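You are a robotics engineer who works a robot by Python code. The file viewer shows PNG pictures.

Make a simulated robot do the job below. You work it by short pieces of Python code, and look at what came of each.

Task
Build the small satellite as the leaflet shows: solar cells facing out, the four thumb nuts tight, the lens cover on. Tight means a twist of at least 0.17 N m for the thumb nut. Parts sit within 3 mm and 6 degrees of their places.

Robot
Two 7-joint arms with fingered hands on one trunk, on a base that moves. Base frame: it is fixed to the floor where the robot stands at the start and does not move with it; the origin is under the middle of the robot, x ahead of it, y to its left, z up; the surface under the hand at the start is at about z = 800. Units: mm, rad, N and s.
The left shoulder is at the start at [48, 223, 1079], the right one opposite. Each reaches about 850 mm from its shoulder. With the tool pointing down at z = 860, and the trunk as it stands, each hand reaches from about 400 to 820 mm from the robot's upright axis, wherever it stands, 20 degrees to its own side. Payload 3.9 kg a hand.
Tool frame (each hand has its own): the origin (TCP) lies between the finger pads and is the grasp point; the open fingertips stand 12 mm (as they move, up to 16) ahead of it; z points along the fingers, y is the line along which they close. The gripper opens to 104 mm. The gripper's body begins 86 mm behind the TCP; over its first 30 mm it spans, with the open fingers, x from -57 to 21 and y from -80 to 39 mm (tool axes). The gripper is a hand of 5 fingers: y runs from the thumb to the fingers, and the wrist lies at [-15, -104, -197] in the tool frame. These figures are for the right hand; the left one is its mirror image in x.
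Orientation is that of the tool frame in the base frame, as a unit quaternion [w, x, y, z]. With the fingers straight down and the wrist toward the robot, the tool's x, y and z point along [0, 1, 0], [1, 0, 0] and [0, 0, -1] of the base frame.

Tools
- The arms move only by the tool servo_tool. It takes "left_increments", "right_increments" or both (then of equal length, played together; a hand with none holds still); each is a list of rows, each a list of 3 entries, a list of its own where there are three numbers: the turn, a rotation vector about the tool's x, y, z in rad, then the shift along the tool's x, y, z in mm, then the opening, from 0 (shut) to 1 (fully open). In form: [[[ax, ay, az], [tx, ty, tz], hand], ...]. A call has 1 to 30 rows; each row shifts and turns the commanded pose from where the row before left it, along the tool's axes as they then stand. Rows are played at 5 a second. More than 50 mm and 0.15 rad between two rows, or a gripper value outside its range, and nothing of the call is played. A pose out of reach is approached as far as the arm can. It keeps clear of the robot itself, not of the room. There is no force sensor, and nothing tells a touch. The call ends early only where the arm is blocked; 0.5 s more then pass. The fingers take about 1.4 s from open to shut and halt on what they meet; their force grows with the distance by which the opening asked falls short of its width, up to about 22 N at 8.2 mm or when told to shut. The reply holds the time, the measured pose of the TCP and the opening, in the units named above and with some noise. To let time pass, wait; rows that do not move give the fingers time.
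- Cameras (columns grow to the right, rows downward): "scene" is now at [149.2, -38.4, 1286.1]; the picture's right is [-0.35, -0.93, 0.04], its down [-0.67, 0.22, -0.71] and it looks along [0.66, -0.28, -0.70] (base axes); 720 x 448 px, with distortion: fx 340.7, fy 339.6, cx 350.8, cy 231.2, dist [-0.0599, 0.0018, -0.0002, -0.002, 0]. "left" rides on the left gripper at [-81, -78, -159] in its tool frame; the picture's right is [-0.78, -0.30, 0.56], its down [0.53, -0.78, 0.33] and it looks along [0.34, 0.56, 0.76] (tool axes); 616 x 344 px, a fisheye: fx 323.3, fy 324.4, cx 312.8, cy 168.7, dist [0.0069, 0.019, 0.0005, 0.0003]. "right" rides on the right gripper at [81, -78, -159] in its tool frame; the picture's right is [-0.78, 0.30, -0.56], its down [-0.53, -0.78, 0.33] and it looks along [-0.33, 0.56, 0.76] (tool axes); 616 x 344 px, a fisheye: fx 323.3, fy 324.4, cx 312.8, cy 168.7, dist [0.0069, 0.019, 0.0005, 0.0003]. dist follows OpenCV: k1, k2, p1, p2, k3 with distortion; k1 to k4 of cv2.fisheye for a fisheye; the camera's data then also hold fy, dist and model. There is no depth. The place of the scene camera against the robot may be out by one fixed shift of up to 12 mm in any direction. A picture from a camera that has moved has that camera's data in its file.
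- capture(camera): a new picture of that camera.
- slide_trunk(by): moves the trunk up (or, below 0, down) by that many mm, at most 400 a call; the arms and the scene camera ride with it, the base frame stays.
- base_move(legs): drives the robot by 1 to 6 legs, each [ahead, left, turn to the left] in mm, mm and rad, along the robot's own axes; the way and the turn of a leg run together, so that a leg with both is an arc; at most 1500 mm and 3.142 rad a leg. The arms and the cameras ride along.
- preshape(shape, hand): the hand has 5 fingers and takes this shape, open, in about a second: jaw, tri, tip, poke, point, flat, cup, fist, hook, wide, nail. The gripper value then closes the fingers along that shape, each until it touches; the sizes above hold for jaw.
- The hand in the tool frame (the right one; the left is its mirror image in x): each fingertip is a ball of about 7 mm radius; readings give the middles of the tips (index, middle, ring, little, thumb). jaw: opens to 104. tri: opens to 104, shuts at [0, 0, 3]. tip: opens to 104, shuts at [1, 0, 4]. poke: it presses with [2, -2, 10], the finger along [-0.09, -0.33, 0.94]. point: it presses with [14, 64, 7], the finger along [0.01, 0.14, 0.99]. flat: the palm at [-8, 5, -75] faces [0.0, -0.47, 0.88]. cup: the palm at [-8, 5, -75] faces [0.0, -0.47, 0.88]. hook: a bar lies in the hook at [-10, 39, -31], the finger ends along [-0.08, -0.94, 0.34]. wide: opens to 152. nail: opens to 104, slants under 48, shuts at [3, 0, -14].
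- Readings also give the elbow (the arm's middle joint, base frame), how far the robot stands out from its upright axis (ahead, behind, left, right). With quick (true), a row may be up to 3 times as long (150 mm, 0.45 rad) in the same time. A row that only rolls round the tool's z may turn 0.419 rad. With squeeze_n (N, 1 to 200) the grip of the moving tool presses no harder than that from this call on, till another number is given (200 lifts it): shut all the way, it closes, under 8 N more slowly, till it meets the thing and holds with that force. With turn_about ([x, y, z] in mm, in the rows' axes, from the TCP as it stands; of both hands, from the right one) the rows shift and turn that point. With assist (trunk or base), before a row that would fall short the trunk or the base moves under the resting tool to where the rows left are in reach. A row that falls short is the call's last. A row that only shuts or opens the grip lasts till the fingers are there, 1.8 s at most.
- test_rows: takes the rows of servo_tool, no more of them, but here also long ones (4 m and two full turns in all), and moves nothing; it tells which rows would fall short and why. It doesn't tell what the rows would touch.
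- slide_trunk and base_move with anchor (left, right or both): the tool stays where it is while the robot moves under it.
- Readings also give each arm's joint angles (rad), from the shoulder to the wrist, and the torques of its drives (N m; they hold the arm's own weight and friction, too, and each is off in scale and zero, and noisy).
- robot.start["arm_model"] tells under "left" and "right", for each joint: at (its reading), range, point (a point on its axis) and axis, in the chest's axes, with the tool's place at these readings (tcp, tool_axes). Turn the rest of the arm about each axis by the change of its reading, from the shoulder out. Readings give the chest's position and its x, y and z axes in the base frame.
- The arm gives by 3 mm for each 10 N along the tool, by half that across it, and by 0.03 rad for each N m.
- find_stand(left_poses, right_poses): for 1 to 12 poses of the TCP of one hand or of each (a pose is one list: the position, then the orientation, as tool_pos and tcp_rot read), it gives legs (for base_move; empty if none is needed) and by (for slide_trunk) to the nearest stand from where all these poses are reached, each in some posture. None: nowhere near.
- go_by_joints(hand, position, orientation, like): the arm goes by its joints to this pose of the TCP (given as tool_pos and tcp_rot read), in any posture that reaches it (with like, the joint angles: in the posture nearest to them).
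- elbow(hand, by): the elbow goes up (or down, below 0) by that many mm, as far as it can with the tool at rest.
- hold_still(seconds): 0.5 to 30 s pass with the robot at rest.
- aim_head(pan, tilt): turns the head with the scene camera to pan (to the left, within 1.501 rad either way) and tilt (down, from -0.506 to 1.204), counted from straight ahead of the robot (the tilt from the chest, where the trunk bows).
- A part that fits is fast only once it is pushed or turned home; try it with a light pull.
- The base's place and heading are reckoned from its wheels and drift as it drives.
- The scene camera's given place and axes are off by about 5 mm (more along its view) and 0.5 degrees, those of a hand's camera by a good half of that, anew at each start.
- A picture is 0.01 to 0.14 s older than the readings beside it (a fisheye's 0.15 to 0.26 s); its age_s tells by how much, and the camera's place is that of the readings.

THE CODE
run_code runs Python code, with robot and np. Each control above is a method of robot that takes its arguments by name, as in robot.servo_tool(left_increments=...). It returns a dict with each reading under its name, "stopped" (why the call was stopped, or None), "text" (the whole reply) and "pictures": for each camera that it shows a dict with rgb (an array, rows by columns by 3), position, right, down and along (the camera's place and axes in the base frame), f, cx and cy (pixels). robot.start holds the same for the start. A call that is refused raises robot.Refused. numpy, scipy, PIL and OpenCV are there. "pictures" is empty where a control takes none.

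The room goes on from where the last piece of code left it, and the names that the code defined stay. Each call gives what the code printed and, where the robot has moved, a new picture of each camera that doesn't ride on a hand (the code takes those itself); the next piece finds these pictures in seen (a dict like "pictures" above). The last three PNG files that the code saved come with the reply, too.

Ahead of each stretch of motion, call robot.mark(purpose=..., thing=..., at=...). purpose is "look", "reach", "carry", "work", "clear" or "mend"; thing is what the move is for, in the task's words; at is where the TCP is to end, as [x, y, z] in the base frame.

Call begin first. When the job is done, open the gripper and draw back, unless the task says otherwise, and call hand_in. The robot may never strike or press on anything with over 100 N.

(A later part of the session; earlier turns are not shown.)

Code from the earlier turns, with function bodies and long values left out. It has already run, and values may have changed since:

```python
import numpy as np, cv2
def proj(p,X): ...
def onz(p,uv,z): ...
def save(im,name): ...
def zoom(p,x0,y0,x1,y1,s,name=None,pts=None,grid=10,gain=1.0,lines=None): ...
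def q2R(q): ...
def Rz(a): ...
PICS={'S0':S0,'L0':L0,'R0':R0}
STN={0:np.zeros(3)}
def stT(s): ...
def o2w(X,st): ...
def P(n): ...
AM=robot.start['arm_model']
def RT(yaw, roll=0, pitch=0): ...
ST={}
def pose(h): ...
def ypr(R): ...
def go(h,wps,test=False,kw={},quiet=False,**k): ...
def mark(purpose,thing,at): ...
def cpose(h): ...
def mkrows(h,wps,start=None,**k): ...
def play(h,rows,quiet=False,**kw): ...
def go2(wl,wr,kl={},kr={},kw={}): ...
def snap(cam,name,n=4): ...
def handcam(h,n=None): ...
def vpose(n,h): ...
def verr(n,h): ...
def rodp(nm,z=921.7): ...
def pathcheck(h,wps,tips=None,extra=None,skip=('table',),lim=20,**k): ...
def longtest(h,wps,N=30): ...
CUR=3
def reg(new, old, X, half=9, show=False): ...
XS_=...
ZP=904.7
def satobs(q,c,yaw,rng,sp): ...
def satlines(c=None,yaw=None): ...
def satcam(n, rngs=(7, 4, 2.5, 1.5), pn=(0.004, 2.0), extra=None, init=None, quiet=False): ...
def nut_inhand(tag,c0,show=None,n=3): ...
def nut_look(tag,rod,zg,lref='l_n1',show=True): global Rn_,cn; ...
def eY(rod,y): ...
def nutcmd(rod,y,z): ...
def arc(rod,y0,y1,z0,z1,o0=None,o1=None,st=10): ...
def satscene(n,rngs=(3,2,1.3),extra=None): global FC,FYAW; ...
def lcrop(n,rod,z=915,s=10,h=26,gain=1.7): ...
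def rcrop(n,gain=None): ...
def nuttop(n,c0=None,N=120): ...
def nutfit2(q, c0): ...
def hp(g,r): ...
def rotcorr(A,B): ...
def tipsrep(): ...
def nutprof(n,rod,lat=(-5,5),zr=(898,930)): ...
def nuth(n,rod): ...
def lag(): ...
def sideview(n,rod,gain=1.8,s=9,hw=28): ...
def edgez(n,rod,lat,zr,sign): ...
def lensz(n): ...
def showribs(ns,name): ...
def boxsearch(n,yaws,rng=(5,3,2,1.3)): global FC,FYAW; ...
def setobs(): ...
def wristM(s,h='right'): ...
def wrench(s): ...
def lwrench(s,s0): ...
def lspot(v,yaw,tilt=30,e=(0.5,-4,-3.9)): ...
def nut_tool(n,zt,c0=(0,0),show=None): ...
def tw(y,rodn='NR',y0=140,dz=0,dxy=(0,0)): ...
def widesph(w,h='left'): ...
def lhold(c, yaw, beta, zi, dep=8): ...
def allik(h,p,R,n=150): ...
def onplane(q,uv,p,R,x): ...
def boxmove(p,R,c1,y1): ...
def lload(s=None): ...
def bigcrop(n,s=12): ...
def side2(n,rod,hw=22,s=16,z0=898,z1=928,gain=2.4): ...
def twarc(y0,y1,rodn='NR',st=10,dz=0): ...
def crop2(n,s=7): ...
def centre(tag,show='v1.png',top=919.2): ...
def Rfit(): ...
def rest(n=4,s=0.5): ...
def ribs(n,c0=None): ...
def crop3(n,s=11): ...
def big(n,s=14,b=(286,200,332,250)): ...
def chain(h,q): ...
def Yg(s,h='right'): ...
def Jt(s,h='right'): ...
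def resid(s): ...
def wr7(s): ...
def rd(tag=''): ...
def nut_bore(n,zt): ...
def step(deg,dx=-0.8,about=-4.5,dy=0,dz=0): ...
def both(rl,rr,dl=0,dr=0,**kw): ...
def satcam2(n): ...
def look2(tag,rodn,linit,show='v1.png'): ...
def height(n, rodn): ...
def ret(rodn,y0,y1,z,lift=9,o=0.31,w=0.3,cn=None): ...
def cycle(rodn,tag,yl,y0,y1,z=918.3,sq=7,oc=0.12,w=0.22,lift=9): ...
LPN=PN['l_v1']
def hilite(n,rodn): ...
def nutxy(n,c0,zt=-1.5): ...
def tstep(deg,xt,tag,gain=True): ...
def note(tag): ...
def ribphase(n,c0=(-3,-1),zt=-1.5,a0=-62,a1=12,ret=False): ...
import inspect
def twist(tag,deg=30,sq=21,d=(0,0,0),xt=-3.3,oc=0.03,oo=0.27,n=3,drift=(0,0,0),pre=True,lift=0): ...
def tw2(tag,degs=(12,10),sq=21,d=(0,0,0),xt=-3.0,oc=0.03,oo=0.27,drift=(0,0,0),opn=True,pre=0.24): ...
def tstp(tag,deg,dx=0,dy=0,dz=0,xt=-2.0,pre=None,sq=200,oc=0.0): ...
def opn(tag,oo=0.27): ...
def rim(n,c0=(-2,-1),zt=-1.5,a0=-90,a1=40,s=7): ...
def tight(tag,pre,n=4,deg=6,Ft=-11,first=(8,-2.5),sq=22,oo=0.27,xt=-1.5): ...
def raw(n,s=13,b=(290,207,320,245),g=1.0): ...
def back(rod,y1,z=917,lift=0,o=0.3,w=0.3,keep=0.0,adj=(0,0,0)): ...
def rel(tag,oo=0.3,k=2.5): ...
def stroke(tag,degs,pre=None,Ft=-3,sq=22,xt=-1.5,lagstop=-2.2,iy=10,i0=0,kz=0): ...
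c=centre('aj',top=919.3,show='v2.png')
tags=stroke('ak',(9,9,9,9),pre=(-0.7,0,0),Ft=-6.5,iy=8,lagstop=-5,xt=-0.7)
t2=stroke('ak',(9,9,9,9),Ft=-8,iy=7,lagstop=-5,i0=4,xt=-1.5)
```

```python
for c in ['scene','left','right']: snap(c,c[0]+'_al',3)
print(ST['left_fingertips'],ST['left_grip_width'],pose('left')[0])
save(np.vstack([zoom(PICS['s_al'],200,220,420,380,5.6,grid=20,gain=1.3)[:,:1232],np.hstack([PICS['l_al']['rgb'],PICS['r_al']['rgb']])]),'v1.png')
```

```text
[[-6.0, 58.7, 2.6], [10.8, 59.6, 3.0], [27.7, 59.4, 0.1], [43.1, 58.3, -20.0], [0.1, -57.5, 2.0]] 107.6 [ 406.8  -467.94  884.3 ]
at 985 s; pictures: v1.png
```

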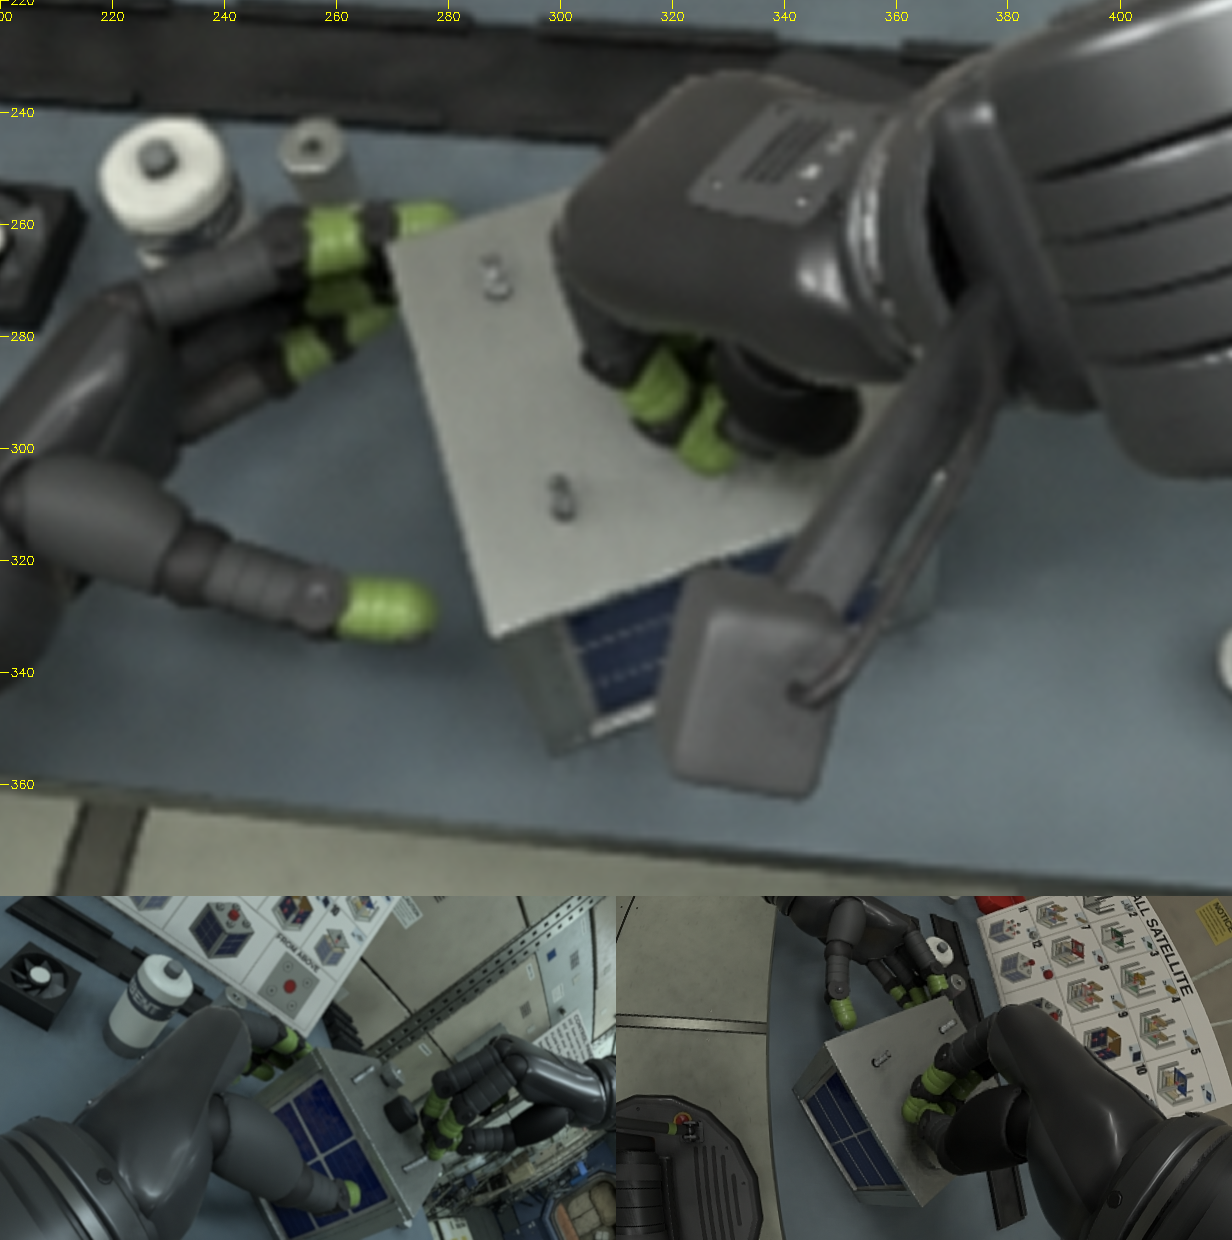

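```python
reg('s_al','s_t0',XS_,7); q=P('s_al')
a=onz(q,[288.3,333.5],ZP); b=onz(q,[269.3,263.3],ZP); print(a,b,np.linalg.norm(a-b)); d=(b-a)[:2]/np.linalg.norm((b-a)[:2]); yw=np.degrees(np.arctan2(d[1],d[0])); 
FC=((a+b)/2)[:2]+50*np.array([d[1],-d[0]]); FYAW=yw; print(FC,yw)
boxsearch('s_al',[yw]); print(FC,FYAW)
for r in ['NR','FR','FL','NL']: print(r,rodp(r))
for h in('left','right'):
    p,R=pose(h); print(h,p,ypr(R),np.round(p+np.array(ST[h+'_fingertips'])@R.T,1), 'box frame',np.round((p+np.array(ST[h+'_fingertips'])@R.T-np.r_[FC,0])@Rz(FYAW),1))
satcam('r_al',rngs=(6,4,2.5,1.5),pn=(0.003,1.5)); verr('r_al','right'); satcam('l_al',rngs=(6,4,2.5,1.5),pn=(0.008,3),init=LPN); verr('l_al','left')
save(np.hstack([zoom(P('s_al'),230,230,390,370,5.5,grid=20,gain=1.3,lines=[proj(P('s_al'),l) for l in satlines()]),zoom(P('l_al'),230,100,500,340,770/240,grid=20,gain=1.5,lines=[proj(P('l_al'),l) for l in satlines()])[:770]]),'v1.png')
```

```text
s_al patches 11 shift [0.63 2.3 ] res 0.12 
[ 338.82 -509.76  904.7 ] [ 448.08 -458.29  904.7 ] 120.77011115840256
[ 414.76 -529.26] 25.221409899164993
s_al patches 11 shift [0.63 2.3 ] res 0.12 
25.221409899164993 [ 418.64 -537.42   25.39] 74 62
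[ 418.64 -537.42] 25.39102682147564
NR [ 402.5  -582.71  921.7 ]
FR [ 463.93 -553.56  921.7 ]
FL [ 434.77 -492.12  921.7 ]
NL [ 373.34 -521.28  921.7 ]
left [ 406.8  -467.94  884.3 ] [  8.98 -85.23   0.66] [[ 465.3 -462.5  890. ]
 [ 466.1 -461.4  873.2]
 [ 465.2 -457.2  856.6]
 [ 461.  -436.2  843. ]
 [ 350.2 -478.2  884.1]] box frame [[ 74.3  47.7 890. ]
 [ 75.4  48.4 873.2]
 [ 76.5  52.5 856.6]
 [ 81.7  73.2 843. ]
 [-36.5  82.8 884.1]]
right [ 391.8  -563.74  921.8 ] [56.65 -0.08 -0.14] [[ 387.  -556.7  918.7]
 [ 403.1 -564.8  922. ]
 [ 408.7 -583.9  984.9]
 [ 417.  -590.4  989.3]
 [ 394.7 -559.8  924.4]] box frame [[-36.9  -3.9 918.7]
 [-25.8 -18.1 922. ]
 [-28.9 -37.8 984.9]
 [-24.2 -47.1 989.3]
 [-31.2  -9.9 924.4]]
r_al n 137 good 122 pn [-4.06 -4.36 13.54 -0.12 -0.44 -3.43]
vision [ 392.35 -563.03  919.55] [57.39 -0.25 -0.02] vis-cmd [ 3.35 -1.72 -2.1 ] [-0.12 -0.22  1.39]
l_al n 134 good 123 pn [ 4.97 -0.98 10.01 -1.61 -3.74 -1.68]
vision [ 407.16 -471.3   882.11] [  7.52 -85.04  -1.33] vis-cmd [ 0.9  -2.84 -5.76] [-0.03 -0.12  0.56]
at 985 s; pictures: v1.png
```

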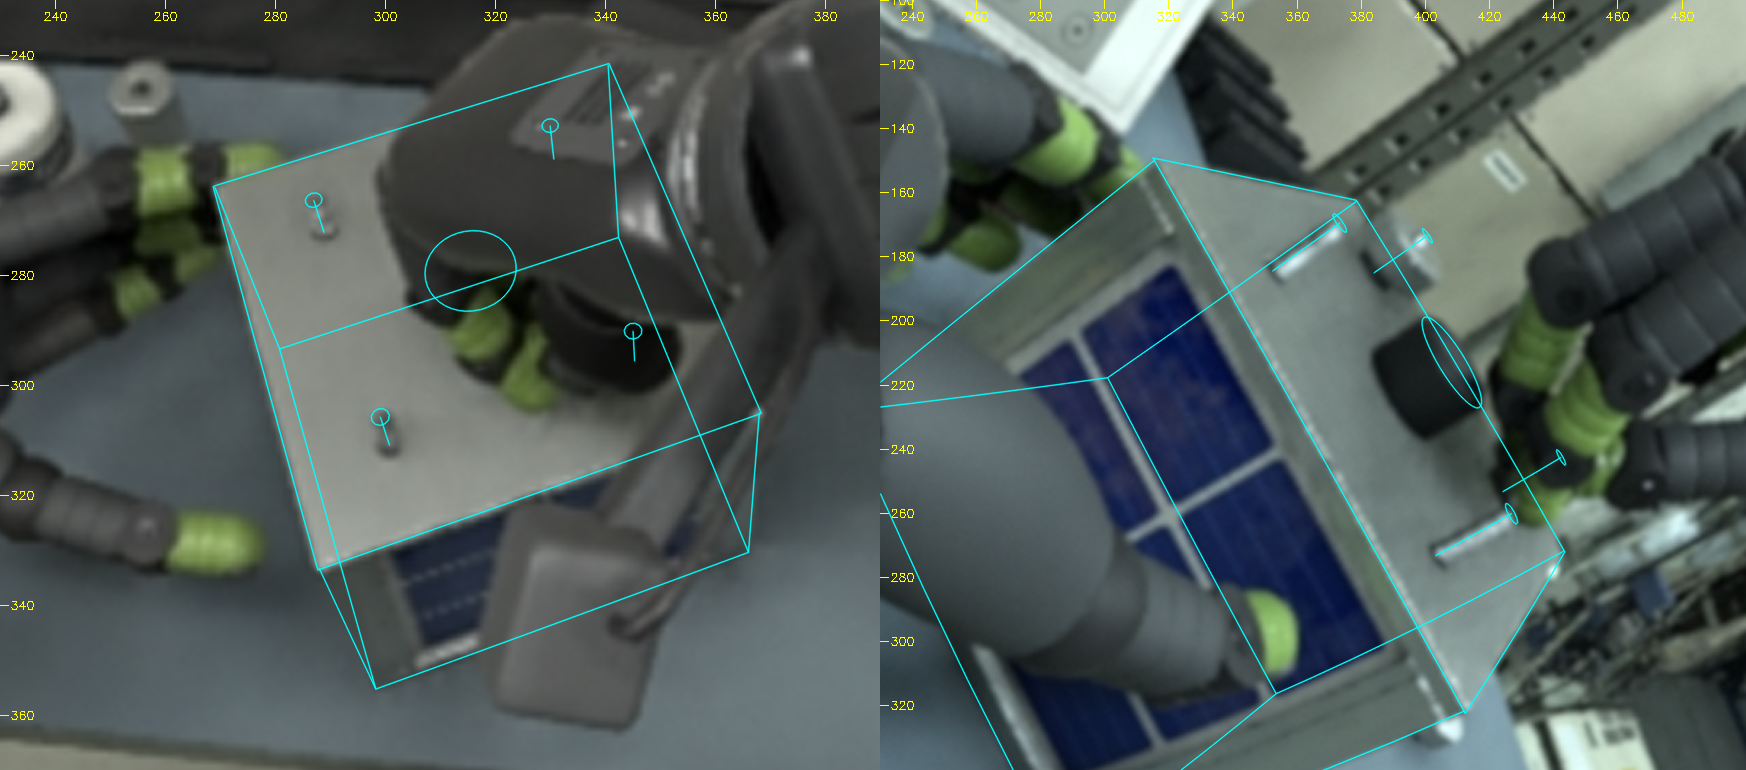

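```python
save(np.hstack([zoom(PICS['s_ai'],200,235,320,355,7.5,grid=10,gain=1.5),zoom(PICS['s_al'],200,235,320,355,7.5,grid=10,gain=1.5)]),'v1.png')
s=PICS['s_ai']['state']; p=o2w(np.array(s['left_tool_pos']),CUR); R=stT(STN[CUR])[0]@q2R(s['left_tcp_rot']); print(np.round((p+np.array(s['left_fingertips'])@R.T-np.r_[414.55,-523.2,0])@Rz(10.57),1),s['left_fingertips'])
print(cpose('left')[0],ypr(cpose('left')[1]))
```

```text
[[ 68.4  50.8 891.9]
 [ 67.   51.3 873.6]
 [ 66.8  54.3 858.2]
 [ 60.6  74.  844.3]
 [-62.5  59.4 883.7]] [[-6.8, 64.4, 0.4], [11.5, 62.8, 1.4], [27.1, 62.4, -0.3], [42.4, 55.4, -18.6], [0.9, -66.8, -2.6]]
[ 406.26 -468.46  887.87] [  8.29 -85.    -0.  ]
at 985 s; pictures: v1.png
```

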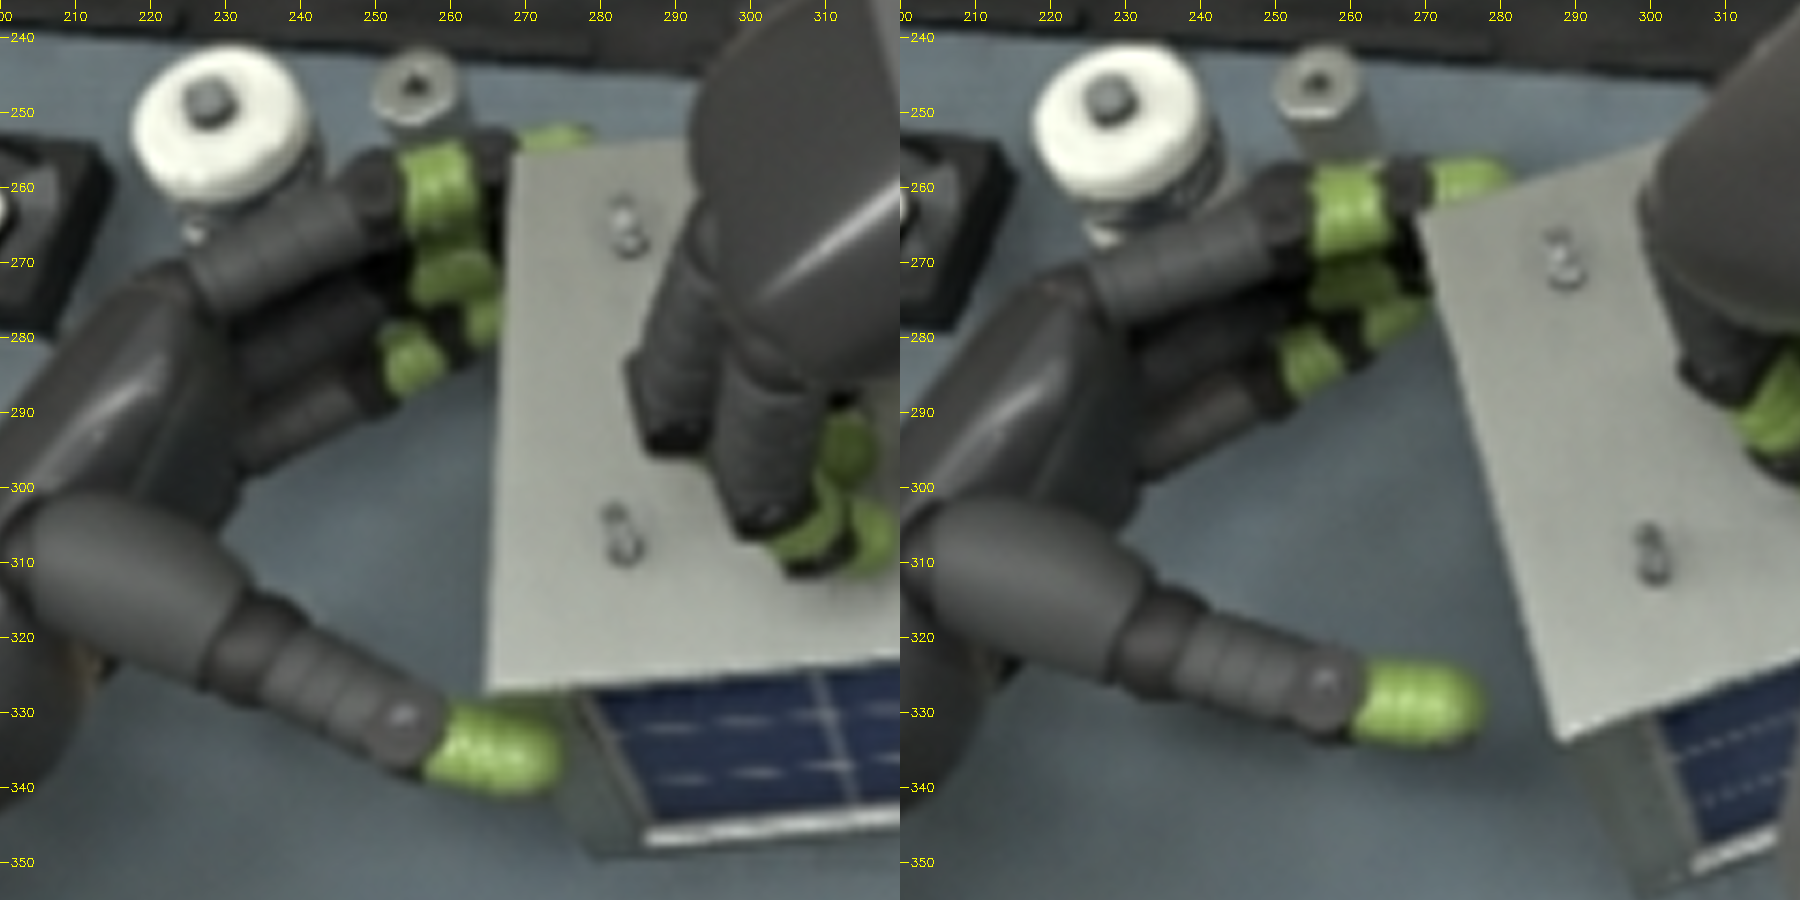

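```python
EL=np.array([0.9,-2.8,-5.0])   # left: vision minus commanded
def lcmd(fc,fy,d,dy=4,bx=0,z=882.5): return np.r_[fc,z]+Rz(fy)@[bx,60-d,0]-EL, RT(fy+dy,-85,0)
print(AM['left']['range'],ST['left_joint angles'])
for dy in (4,0,-5):
    p1,R1=lcmd(FC,FYAW,-12,dy); p2,R2=lcmd(FC,FYAW,22,dy); p3,R3=lcmd([414,-519],5,22,dy)
    wps=[(p1,R1,None),(p2,R2,None)]; print(dy,p1,p2,p3); pathcheck('left',wps,tips=widesph(145),lim=12); longtest('left',wps)
```

```text
[[-1.15192, 2.96706], [-0.40143, 2.56563], [-2.56563, 2.56563], [0.03491, 2.51327], [-2.86234, 2.86234], [-2.00713, 2.00713], [-3.00197, 3.00197]] [-0.51, 0.733, -0.108, 2.056, 2.464, -0.403, -0.445]
4 [ 386.86 -469.57  887.5 ] [ 401.44 -500.29  887.5 ] [ 409.79 -478.34  887.5 ]
6 rows; margin 0.27 err 0.0 end elbow [ -66. -270.  937.] q [-0.66  0.41 -0.17  2.24  2.33 -0.04 -0.62] {'bottle2': (-0.1, 'little', [404.0, -469.0, 888.0]), 'tube2': (3.3, 'ringtip', [404.0, -469.0, 888.0]), 'sat': (-4.2, 'middletip', [401.0, -500.0, 888.0])}
every row is in reach
left fingertips at the last pose, as now bent (base frame): [[456.0, -472.0, 891.0], [456.0, -470.0, 874.0], [454.0, -467.0, 859.0], [441.0, -449.0, 844.0], [353.0, -528.0, 886.0]]
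0 [ 386.86 -469.57  887.5 ] [ 401.44 -500.29  887.5 ] [ 409.79 -478.34  887.5 ]
5 rows; margin 0.29 err 0.0 end elbow [ -52. -246.  940.] q [-0.63  0.49 -0.18  2.23  2.35 -0.07 -0.58] {'bottle2': (0.5, 'little', [404.0, -469.0, 888.0]), 'tube2': (4.1, 'ringtip', [404.0, -469.0, 888.0]), 'sat': (-5.6, 'indextip', [401.0, -500.0, 888.0])}
every row is in reach
left fingertips at the last pose, as now bent (base frame): [[458.0, -476.0, 891.0], [458.0, -474.0, 875.0], [457.0, -471.0, 859.0], [446.0, -452.0, 845.0], [352.0, -525.0, 886.0]]
-5 [ 386.86 -469.57  887.5 ] [ 401.44 -500.29  887.5 ] [ 409.79 -478.34  887.5 ]
5 rows; margin 0.31 err 0.0 end elbow [ -34. -221.  946.] q [-0.59  0.58 -0.18  2.2   2.38 -0.12 -0.53] {'bottle2': (0.5, 'little', [404.0, -469.0, 888.0]), 'tube2': (4.1, 'ringtip', [404.0, -469.0, 888.0]), 'sat': (-6.2, 'indextip', [401.0, -500.0, 888.0])}
every row is in reach
left fingertips at the last pose, as now bent (base frame): [[459.0, -481.0, 892.0], [460.0, -479.0, 875.0], [458.0, -475.0, 859.0], [449.0, -456.0, 845.0], [349.0, -520.0, 886.0]]
at 985 s; pictures: scene
```

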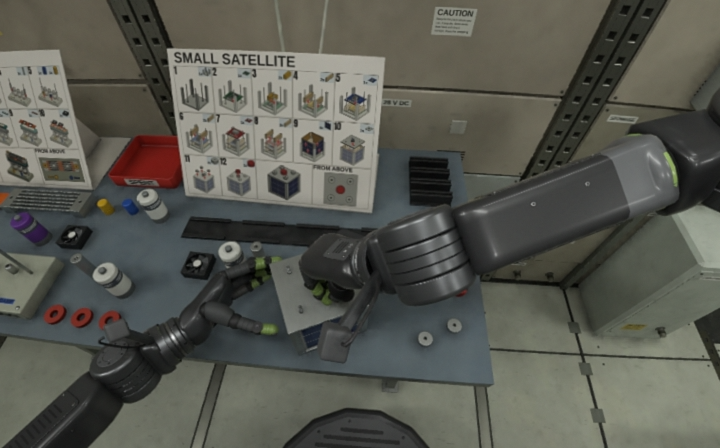

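```python
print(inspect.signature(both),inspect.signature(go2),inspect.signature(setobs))
mark('mend','satellite frame',lcmd(FC,FYAW,19,4)[0])
pc,Rc=cpose('right')
go('right',[(pc+[-0.5,1,12],None,0.03,6),(pc+[-0.5,1,32],None,0.2,12)],blend=0,quiet=True); rd('up')
p1,R1=lcmd(FC,FYAW,4,-6); p2,R2=lcmd(FC,FYAW,19,4)
pl,Rl=cpose('left')
go('left',[(0.6*pl+0.4*p1,RT(12.5,-85,0),0.86,6),(p1,R1,0.95,6),(p2,R2,0.95,7)],w=0.08,blend=6,quiet=True)
for c in ['scene','left']: snap(c,c[0]+'_am',3)
satscene('s_am'); satcam('l_am',rngs=(6,4,2.5,1.5),pn=(0.008,3),init=LPN); verr('l_am','left')
def lgrip(n):
    p,R=vpose(n,'left'); T=np.round((p+np.array(PICS[n]['state']['left_fingertips'])@R.T-np.r_[FC,0])@Rz(FYAW),1); print('left tips in box frame',T[[0,1,2,4]].tolist()); return T
lgrip('l_am')
save(zoom(PICS['s_am'],200,235,380,365,7,grid=10,gain=1.5),'v1.png')
```

```text
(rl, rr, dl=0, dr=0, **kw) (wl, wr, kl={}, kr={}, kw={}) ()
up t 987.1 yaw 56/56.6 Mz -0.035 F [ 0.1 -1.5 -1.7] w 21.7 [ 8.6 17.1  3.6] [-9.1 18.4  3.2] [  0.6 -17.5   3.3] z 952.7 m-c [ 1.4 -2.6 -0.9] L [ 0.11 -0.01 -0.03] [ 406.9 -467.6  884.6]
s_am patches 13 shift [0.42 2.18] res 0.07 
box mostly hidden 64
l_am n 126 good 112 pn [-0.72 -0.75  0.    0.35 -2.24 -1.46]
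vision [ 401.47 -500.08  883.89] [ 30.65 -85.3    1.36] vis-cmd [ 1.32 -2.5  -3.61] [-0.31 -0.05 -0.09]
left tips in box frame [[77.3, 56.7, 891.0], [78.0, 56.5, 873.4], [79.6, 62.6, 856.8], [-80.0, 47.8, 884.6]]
at 990 s; pictures: scene, v1.png
```

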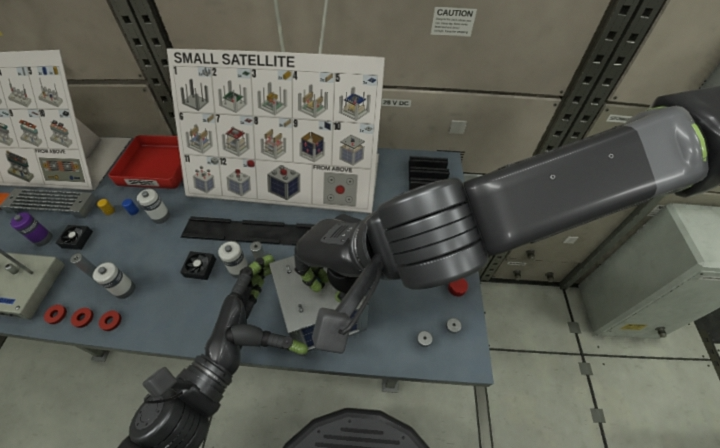

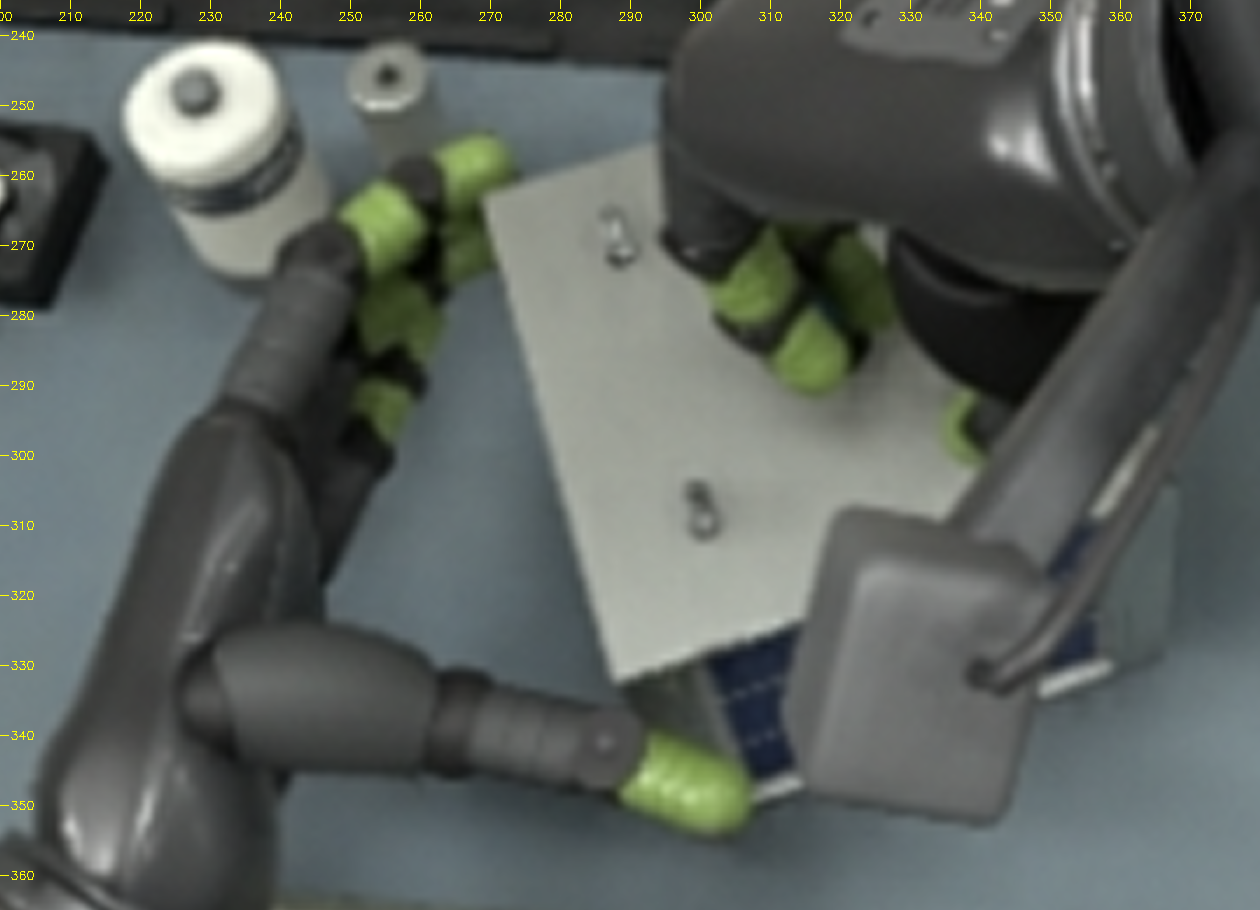

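```python
play('left',[[[0,0,0],[0,0,1.0],0.84],[[0,0,0],[0,0,0],0.70],[[0,0,0],[0,0,0],0.70]],quiet=True,squeeze_n=200)
print(ST['left_grip_width'],ST['left_fingertips'])
for c in ['scene','left']: snap(c,c[0]+'_an',3)
boxsearch('s_an',[FYAW]); satcam('l_an',rngs=(6,4,2.5,1.5),pn=(0.008,3),init=LPN); verr('l_an','left'); lgrip('l_an')
save(zoom(PICS['s_an'],200,235,380,365,7,grid=10,gain=1.5),'v1.png')
```

```text
119.6 [[-6.1, 68.0, -1.6], [11.0, 65.1, 1.1], [27.1, 66.0, -4.5], [43.6, 56.8, -18.8], [0.1, -66.0, -3.4]]
s_an patches 13 shift [0.78 2.18] res 0.08 
25.39102682147564 [ 419.52 -537.47   25.51] 57 54
l_an n 121 good 113 pn [-0.89  2.43  3.89  1.31 -3.41 -3.  ]
vision [ 403.4  -499.45  880.88] [ 30.54 -85.25   0.85] vis-cmd [ 2.76 -1.   -6.53] [-0.25 -0.06  0.3 ]
left tips in box frame [[69.6, 47.3, 887.0], [66.8, 45.8, 869.7], [67.1, 52.8, 854.2], [-64.2, 39.8, 881.1]]
at 991 s; pictures: scene, v1.png
```

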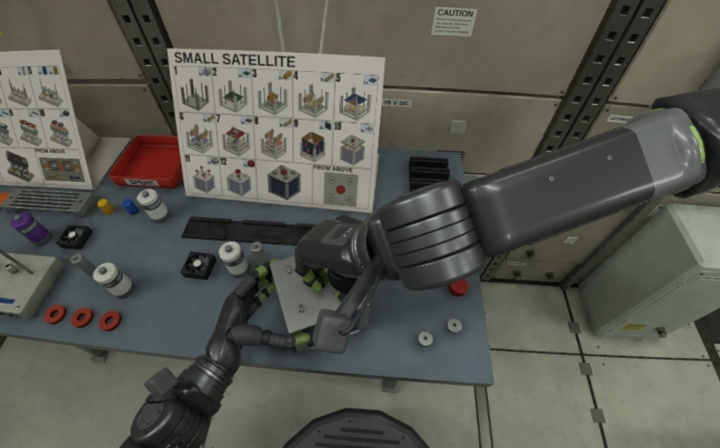

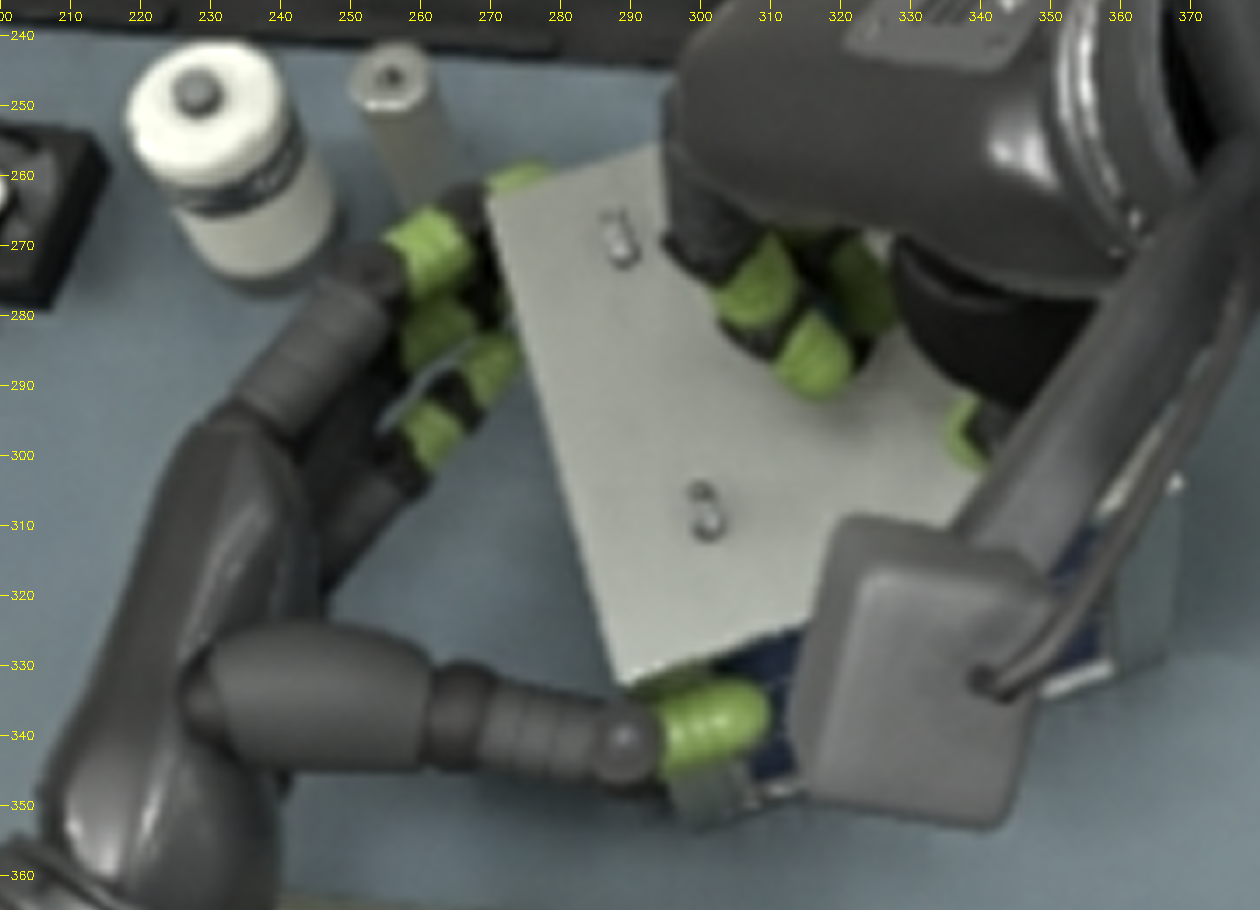

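```python
pl,Rl=cpose('left'); F1=np.array([411.,-520.]); Y1=3.0; dR=Rz(Y1-FYAW-1.0)
p3=np.r_[F1,0]+dR@(pl-np.r_[FC,0]); R3=dR@Rl; print(p3,ypr(R3))
FC0,FY0=FC.copy(),FYAW; FC,FYAW=F1.copy(),Y1
mark('mend','satellite frame',p3)
tgt=nutcmd('NR',175,936)+[-0.5,-1,0]
rl=mkrows('left',[(p3,R3,0.70,5)],w=0.05); rr=mkrows('right',[(tgt+[0,0,8],RT(165),0.33,8),(tgt,RT(175),0.33,8)],w=0.145,blend=5); print(len(rl),len(rr))
both(rl,rr,max(0,0),0)
for c in ['scene','left']: snap(c,c[0]+'_ao',3)
boxsearch('s_ao',[3,6]); satcam('l_ao',rngs=(6,4,2.5,1.5),pn=(0.008,3),init=LPN); verr('l_ao','left'); lgrip('l_ao'); rd('hover')
c=centre('ao',top=919.2,show='v2.png')
```

```text
[ 409.26 -476.69  887.41] [  5.88 -85.     0.  ]
10 16
left t 994.9 pos [ 411.7  -476.84  883.  ] ypr [  4.49 -85.07  -1.83] w 116.1 meas-cmd [ 2.44 -0.16 -4.41] [-0.05 -0.16  0.43] stopped None q [-0.461, 0.75, -0.15, 2.044, 2.449, -0.403, -0.424]
right t 994.9 pos [ 382.   -557.24  938.9 ] ypr [175.87   0.     0.  ] w 33.1 meas-cmd [ 2.13 -2.64 -0.9 ] [ 0.   -0.    0.87] stopped None q [1.546, 0.066, -1.656, 1.543, 2.164, -1.506, -1.639]
s_ao patches 7 shift [0.97 1.11] res 0.06 
3 [ 411.84 -523.75    3.1 ] 121 80
6 [ 411.83 -523.74    3.12] 122 79
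l_ao n 140 good 129 pn [ 0.45  3.11  2.51  0.2  -2.82 -2.03]
vision [ 411.03 -479.09  880.48] [  5.2  -84.94  -1.35] vis-cmd [ 1.77 -2.4  -6.93] [ 0.07 -0.11  0.67]
left tips in box frame [[68.1, 50.0, 886.5], [65.3, 47.7, 869.9], [66.9, 53.0, 854.0], [-64.3, 42.8, 881.0]]
hover t 994.9 yaw 175/175.9 Mz 0.065 F [ 0.1 -0.3 -0.7] w 33.1 [ 8.9 24.   4. ] [-8.7 22.8  4.8] [  0.  -24.9   3. ] z 938.9 m-c [ 2.1 -2.6 -0.9] L [ 0.02 -0.65  0.05] [ 411.7 -476.8  883. ]
r_ao n 75 good 70 pn [  6.71  -0.6  -12.91  -4.01  -2.88  -3.34]
vision [ 378.21 -558.32  936.07] [175.12  -0.4   -0.03] vis-cmd [-1.66 -3.72 -3.73] [ 0.4  -0.    0.12]
nut in tool [ 1.   -1.2  16.87] world [ 379.32 -559.3   919.19]
at 995 s; pictures: scene, v2.png
```

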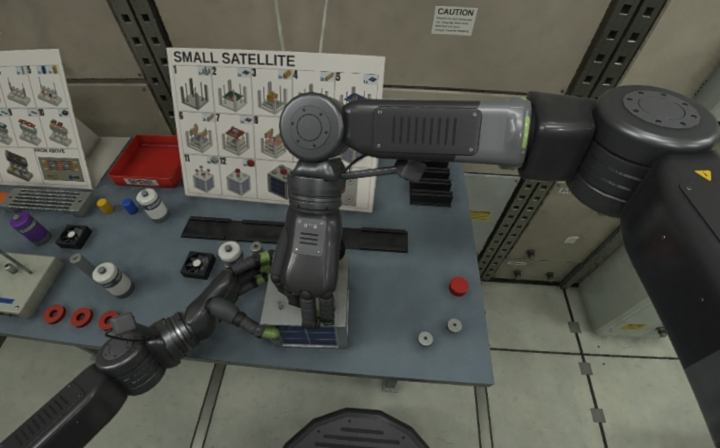

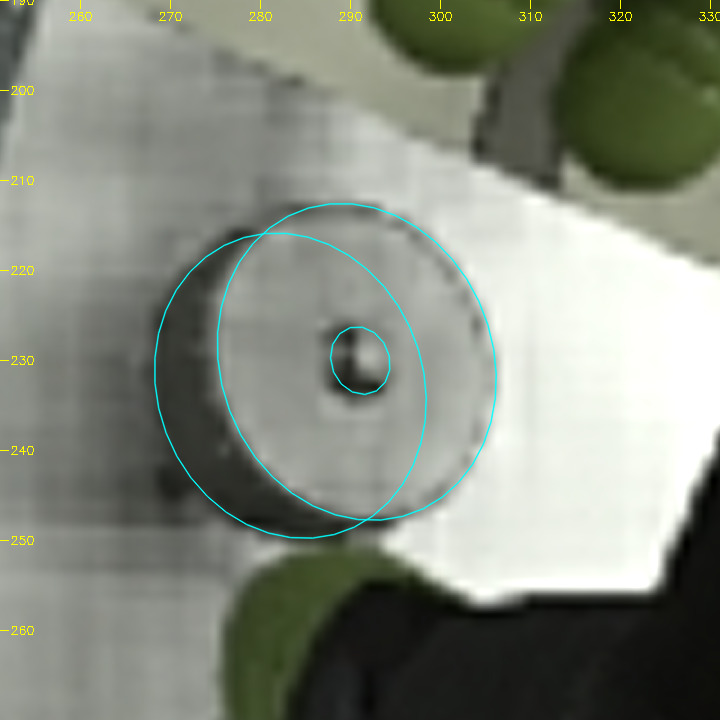

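```python
mark('reach','thumb nut (near right)',nutcmd('NR',175,918))
play('right',[[[0,0,0],[0.2,0,6],0.32],[[0,0,0],[0.2,0,7.5],0.31],[[0,0,0],[0,0,4.2],0.3]],quiet=True); rd('down')
c=centre('ap',top=919.2,show='v2.png'); print(proj(handcam('right'),c))
snap('left','l_ap',3); satcam('l_ap',rngs=(4,2.5,1.5),pn=(0.008,3),init=LPN); print(hilite('l_ap','NR'),height('l_ap','NR'),hilite('l_ap','FR'),height('l_ap','FR'))
save(side2('l_ap','NR',hw=35,s=12,z0=893,z1=940),'v1.png')
```

```text
down t 995.8 yaw 175/175.8 Mz -0.036 F [-0.5 -0.1  0.5] w 30.8 [ 9.3 23.5  3.7] [-9.3 23.7  3.9] [ -0.1 -23.5   3.3] z 921.7 m-c [ 2.8 -2.3 -0.4] L [-0.02 -0.57  0.1 ] [ 411.7 -476.7  883. ]
r_ap n 62 good 64 pn [ 1.08  0.23  0.22 -1.65 -0.36 -0.92]
vision [ 380.01 -558.87  921.87] [175.79  -0.01  -0.05] vis-cmd [ 0.17 -3.87 -0.23] [0.01 0.05 0.79]
nut in tool [ 0.2  -0.3   2.67] world [ 380.29 -559.09  919.2 ]
[304.12 225.12]
l_ap n 116 good 101 pn [-4.27  5.07 -0.29  0.73 -2.09 -2.46]
919.93 910.27 919.35 909.95
at 996 s; pictures: scene, v2.png, v1.png
```

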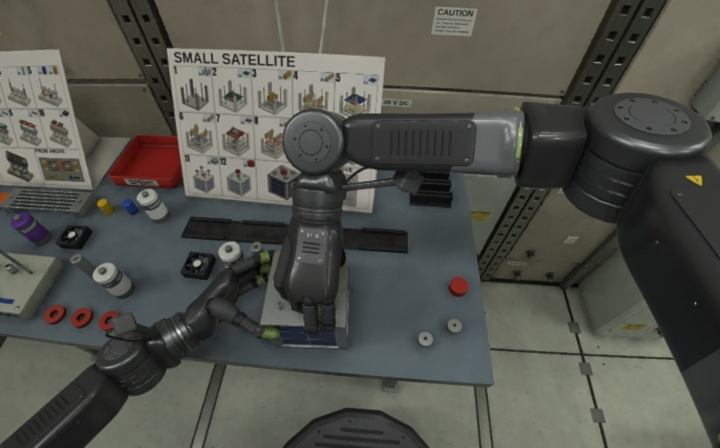

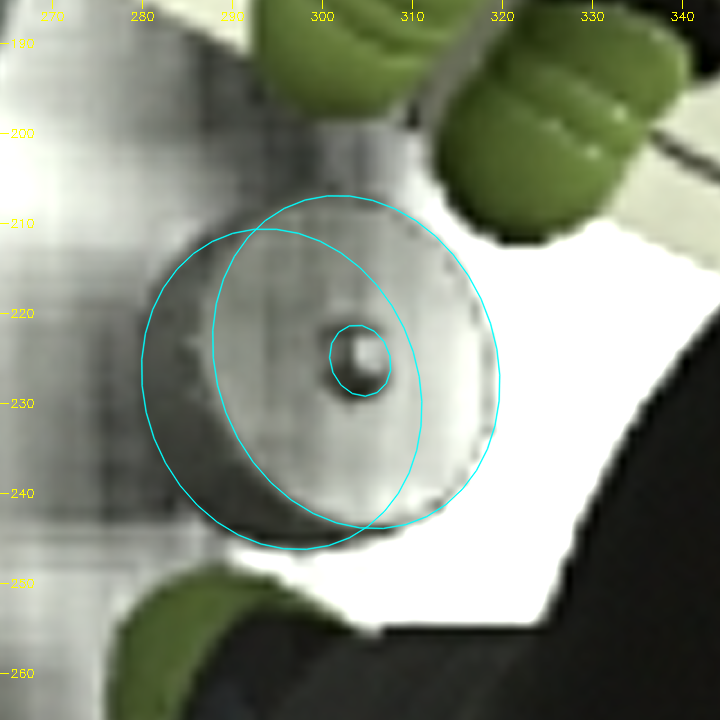

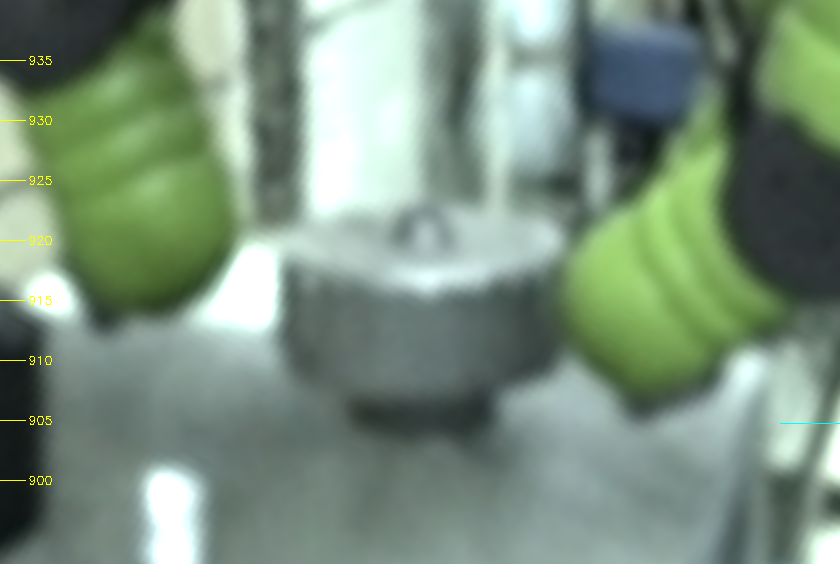

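```python
def stroke(tag,degs,pre=None,Ft=-3,sq=22,xt=-1.5,lagstop=-2.2,iy=10,i0=0,kz=0,mzstop=9):
    tags=[]; F=np.array([Ft+2.5,0,0.]) if pre is not None else wr7(ST)[:3]; hi=0
    for i,deg in enumerate(degs):
        mz,F,r=tstp(tag+str(i+i0),deg,dx=float(np.clip((Ft-F[0])/2.0,-2.5,1.2)),dy=float(np.clip(-F[1]/4,-1,1)),dz=float(np.clip(-F[2]*kz,-0.7,0.7)),pre=pre if i==0 else None,sq=sq,oc=0.03,xt=xt); tags.append(tag+str(i+i0))
        f=np.array(ST['right_fingertips']); hi=hi+1 if mz>mzstop else 0
        if r[1]<15.0 or ST['stopped'] or f[4,0]<lagstop or f[0,1]<iy or ST['right_grip_width']<12 or hi>=2: print('halt',r); break
    return tags
mark('work','thumb nut (near right)',nutcmd('NR',130,918))
play('right',[[[0,0,0],[0,0,3.8],0.27]],quiet=True); snap('right','r_aq',3); rd('low')
tags=stroke('aq',(9,9,9,9),pre=(0,0,0),Ft=-7,iy=9,lagstop=-5,xt=-0.7)
save(np.hstack([raw('r_'+t,s=11,b=(285,205,320,245)) for t in ['aq']+tags]),'v1.png'); snap('scene','s_aq',3); satscene('s_aq')
```

```text
low t 996.5 yaw 175/175.8 Mz -0.057 F [0.1 0.  0.3] w 28.6 [ 8.9 21.   4.4] [-9.3 21.1  2.6] [  1.4 -18.4   1.9] z 918.6 m-c [ 2.6 -2.9  0.3] L [ 0.01 -0.76  0.07] [ 411.7 -476.7  883. ]
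aq0 t 998.2 yaw 166/167.1 Mz 0.175 F [-4.2  1.3  0.8] w 9.7 [10.2  9.3  3.2] [-9.7 11.2  3.5] [  1.3 -10.1   2.1] z 918.9 m-c [ 2.3 -5.1  0.6] L [ 0.03 -0.87  0.13] [ 412.  -475.9  883.1]
halt (array([-0.5,  2.5]), 12.7)
s_aq patches 9 shift [0.49 2.25] res 0.09 
box [ 410.85 -522.9     2.24] moved [-0.99  0.85 -0.86] n 129 good 102
at 998 s; pictures: scene, v1.png
```

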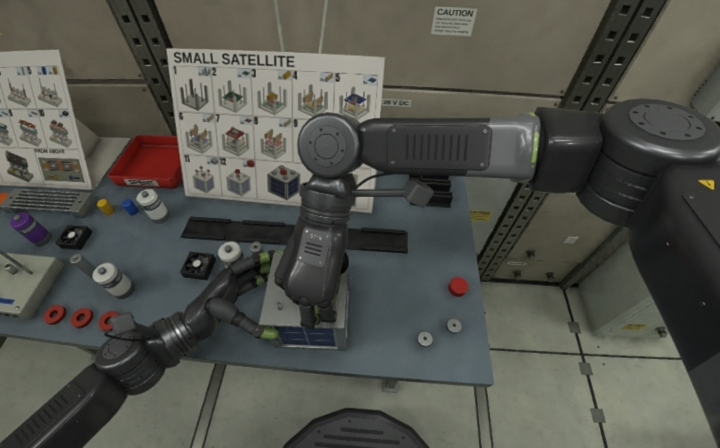

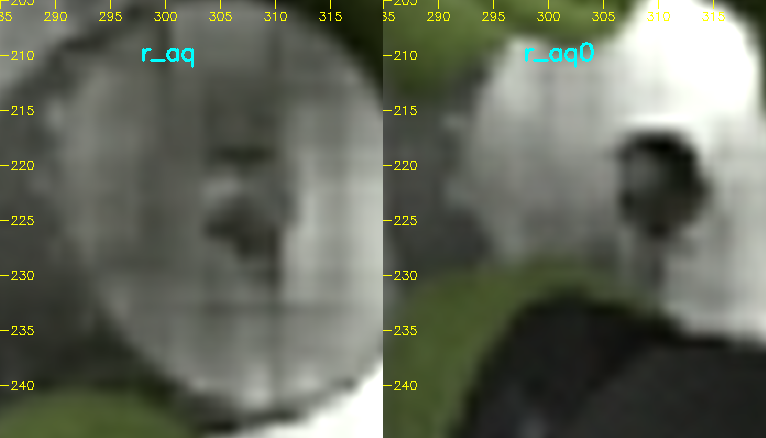

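```python
tags=['aq0']
for i in (1,2):
    F=wr7(ST)[:3]
    mz,F,r=tstp('aq%d'%i,9,dx=float(np.clip((-5-F[0])/2.0,-1.5,1.2)),dy=float(np.clip(-F[1]/4,-1,1)),sq=22,oc=0.03,xt=-0.5); tags.append('aq%d'%i); print(r)
    if r[1]<12 or abs(r[0][0]+0.5)>3: break
save(np.hstack([raw('r_'+t,s=11,b=(285,205,320,245)) for t in tags]),'v1.png'); snap('scene','s_aq',3); satscene('s_aq')
```

```text
aq1 t 999.1 yaw 157/158.2 Mz 0.189 F [-6.  -1.  -2.8] w 9.8 [8.7 9.1 3. ] [-10.   13.3   4.9] [-1.3 -9.9  1.6] z 918.5 m-c [ 1.8 -6.5  0.3] L [ 0.47 -1.29  0.17] [ 411.4 -474.4  883.7]
(array([-2.5,  2.9]), 12.8)
aq2 t 1000.0 yaw 148/149.2 Mz 0.081 F [-7.7  2.  -0.5] w 7.9 [8.7 9.1 3. ] [-10.4  13.1   4.1] [  0.  -10.    1.2] z 919.8 m-c [ 1.8 -4.6  1.7] L [ 0.3  -1.02  0.11] [ 411.1 -474.3  884.3]
(array([-2.6,  2.7]), 13.0)
s_aq patches 10 shift [0.61 2.58] res 0.08 
box [ 409.7  -520.9     1.29] moved [-1.15  2.   -0.94] n 118 good 93
at 1000 s; pictures: scene, v1.png
```

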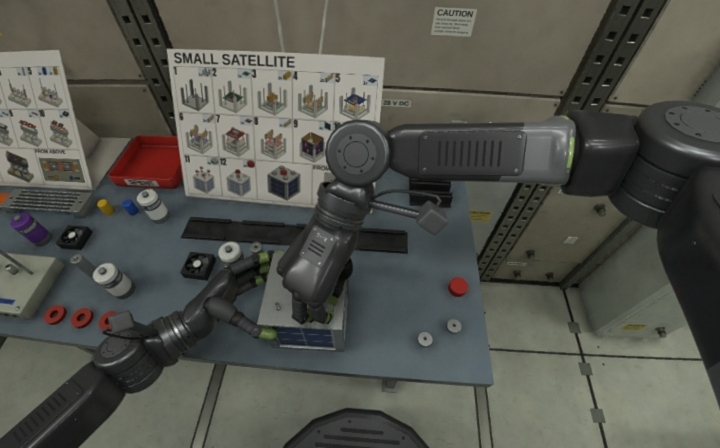

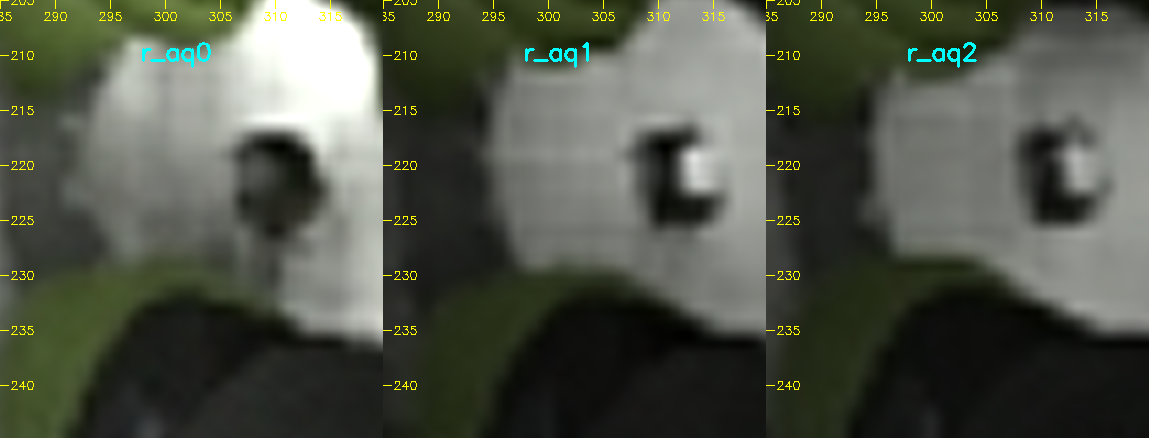

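```python
rel('ar'); c=centre('ar',top=919.2,show='v2.png'); print(proj(handcam('right'),c))
snap('scene','s_ar',3); satscene('s_ar'); snap('left','l_ar',3); satcam('l_ar',rngs=(4,2.5,1.5),pn=(0.008,3),init=LPN); print(hilite('l_ar','NR'),height('l_ar','NR'),hilite('l_ar','FR'),height('l_ar','FR')); lgrip('l_ar')
save(side2('l_ar','NR',hw=35,s=12,z0=893,z1=940),'v1.png')
```

```text
open t 1001.5 yaw 148/148.9 Mz -0.014 F [ 0.1 -1.2  0.6] w 29.9 [ 8.4 21.9  4.4] [-8.4 22.7  4.3] [ -1.2 -21.8   2.9] z 917.7 m-c [ 2.  -2.7 -0.4] L [-0.09 -0.48  0.05] [ 410.4 -474.3  883.7]
nut [-1.5  1.8 -1.5] px [311.   222.14]
r_ar n 68 good 57 pn [ 1.48 -0.83 -7.1  -2.92  3.51 -2.  ]
vision [ 377.6  -556.88  916.49] [148.5   -0.02  -0.05] vis-cmd [ 0.11 -0.85 -1.63] [0.04 0.04 0.5 ]
nut in tool [-0.9   1.6  -2.71] world [ 376.71 -555.27  919.2 ]
[311.23 221.56]
s_ar patches 10 shift [1.02 2.52] res 0.12 
box [ 409.36 -522.29    1.97] moved [-0.34 -1.39  0.67] n 109 good 91
l_ar n 72 good 53 pn [ 0.86 43.91 14.51  0.45 -2.19  3.37]
923.1 913.89 920.31 910.9
left tips in box frame [[66.8, 50.5, 885.5], [63.9, 48.7, 869.6], [63.8, 54.5, 852.9], [-64.7, 41.8, 885.6]]
at 1002 s; pictures: scene, v2.png, v1.png
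```

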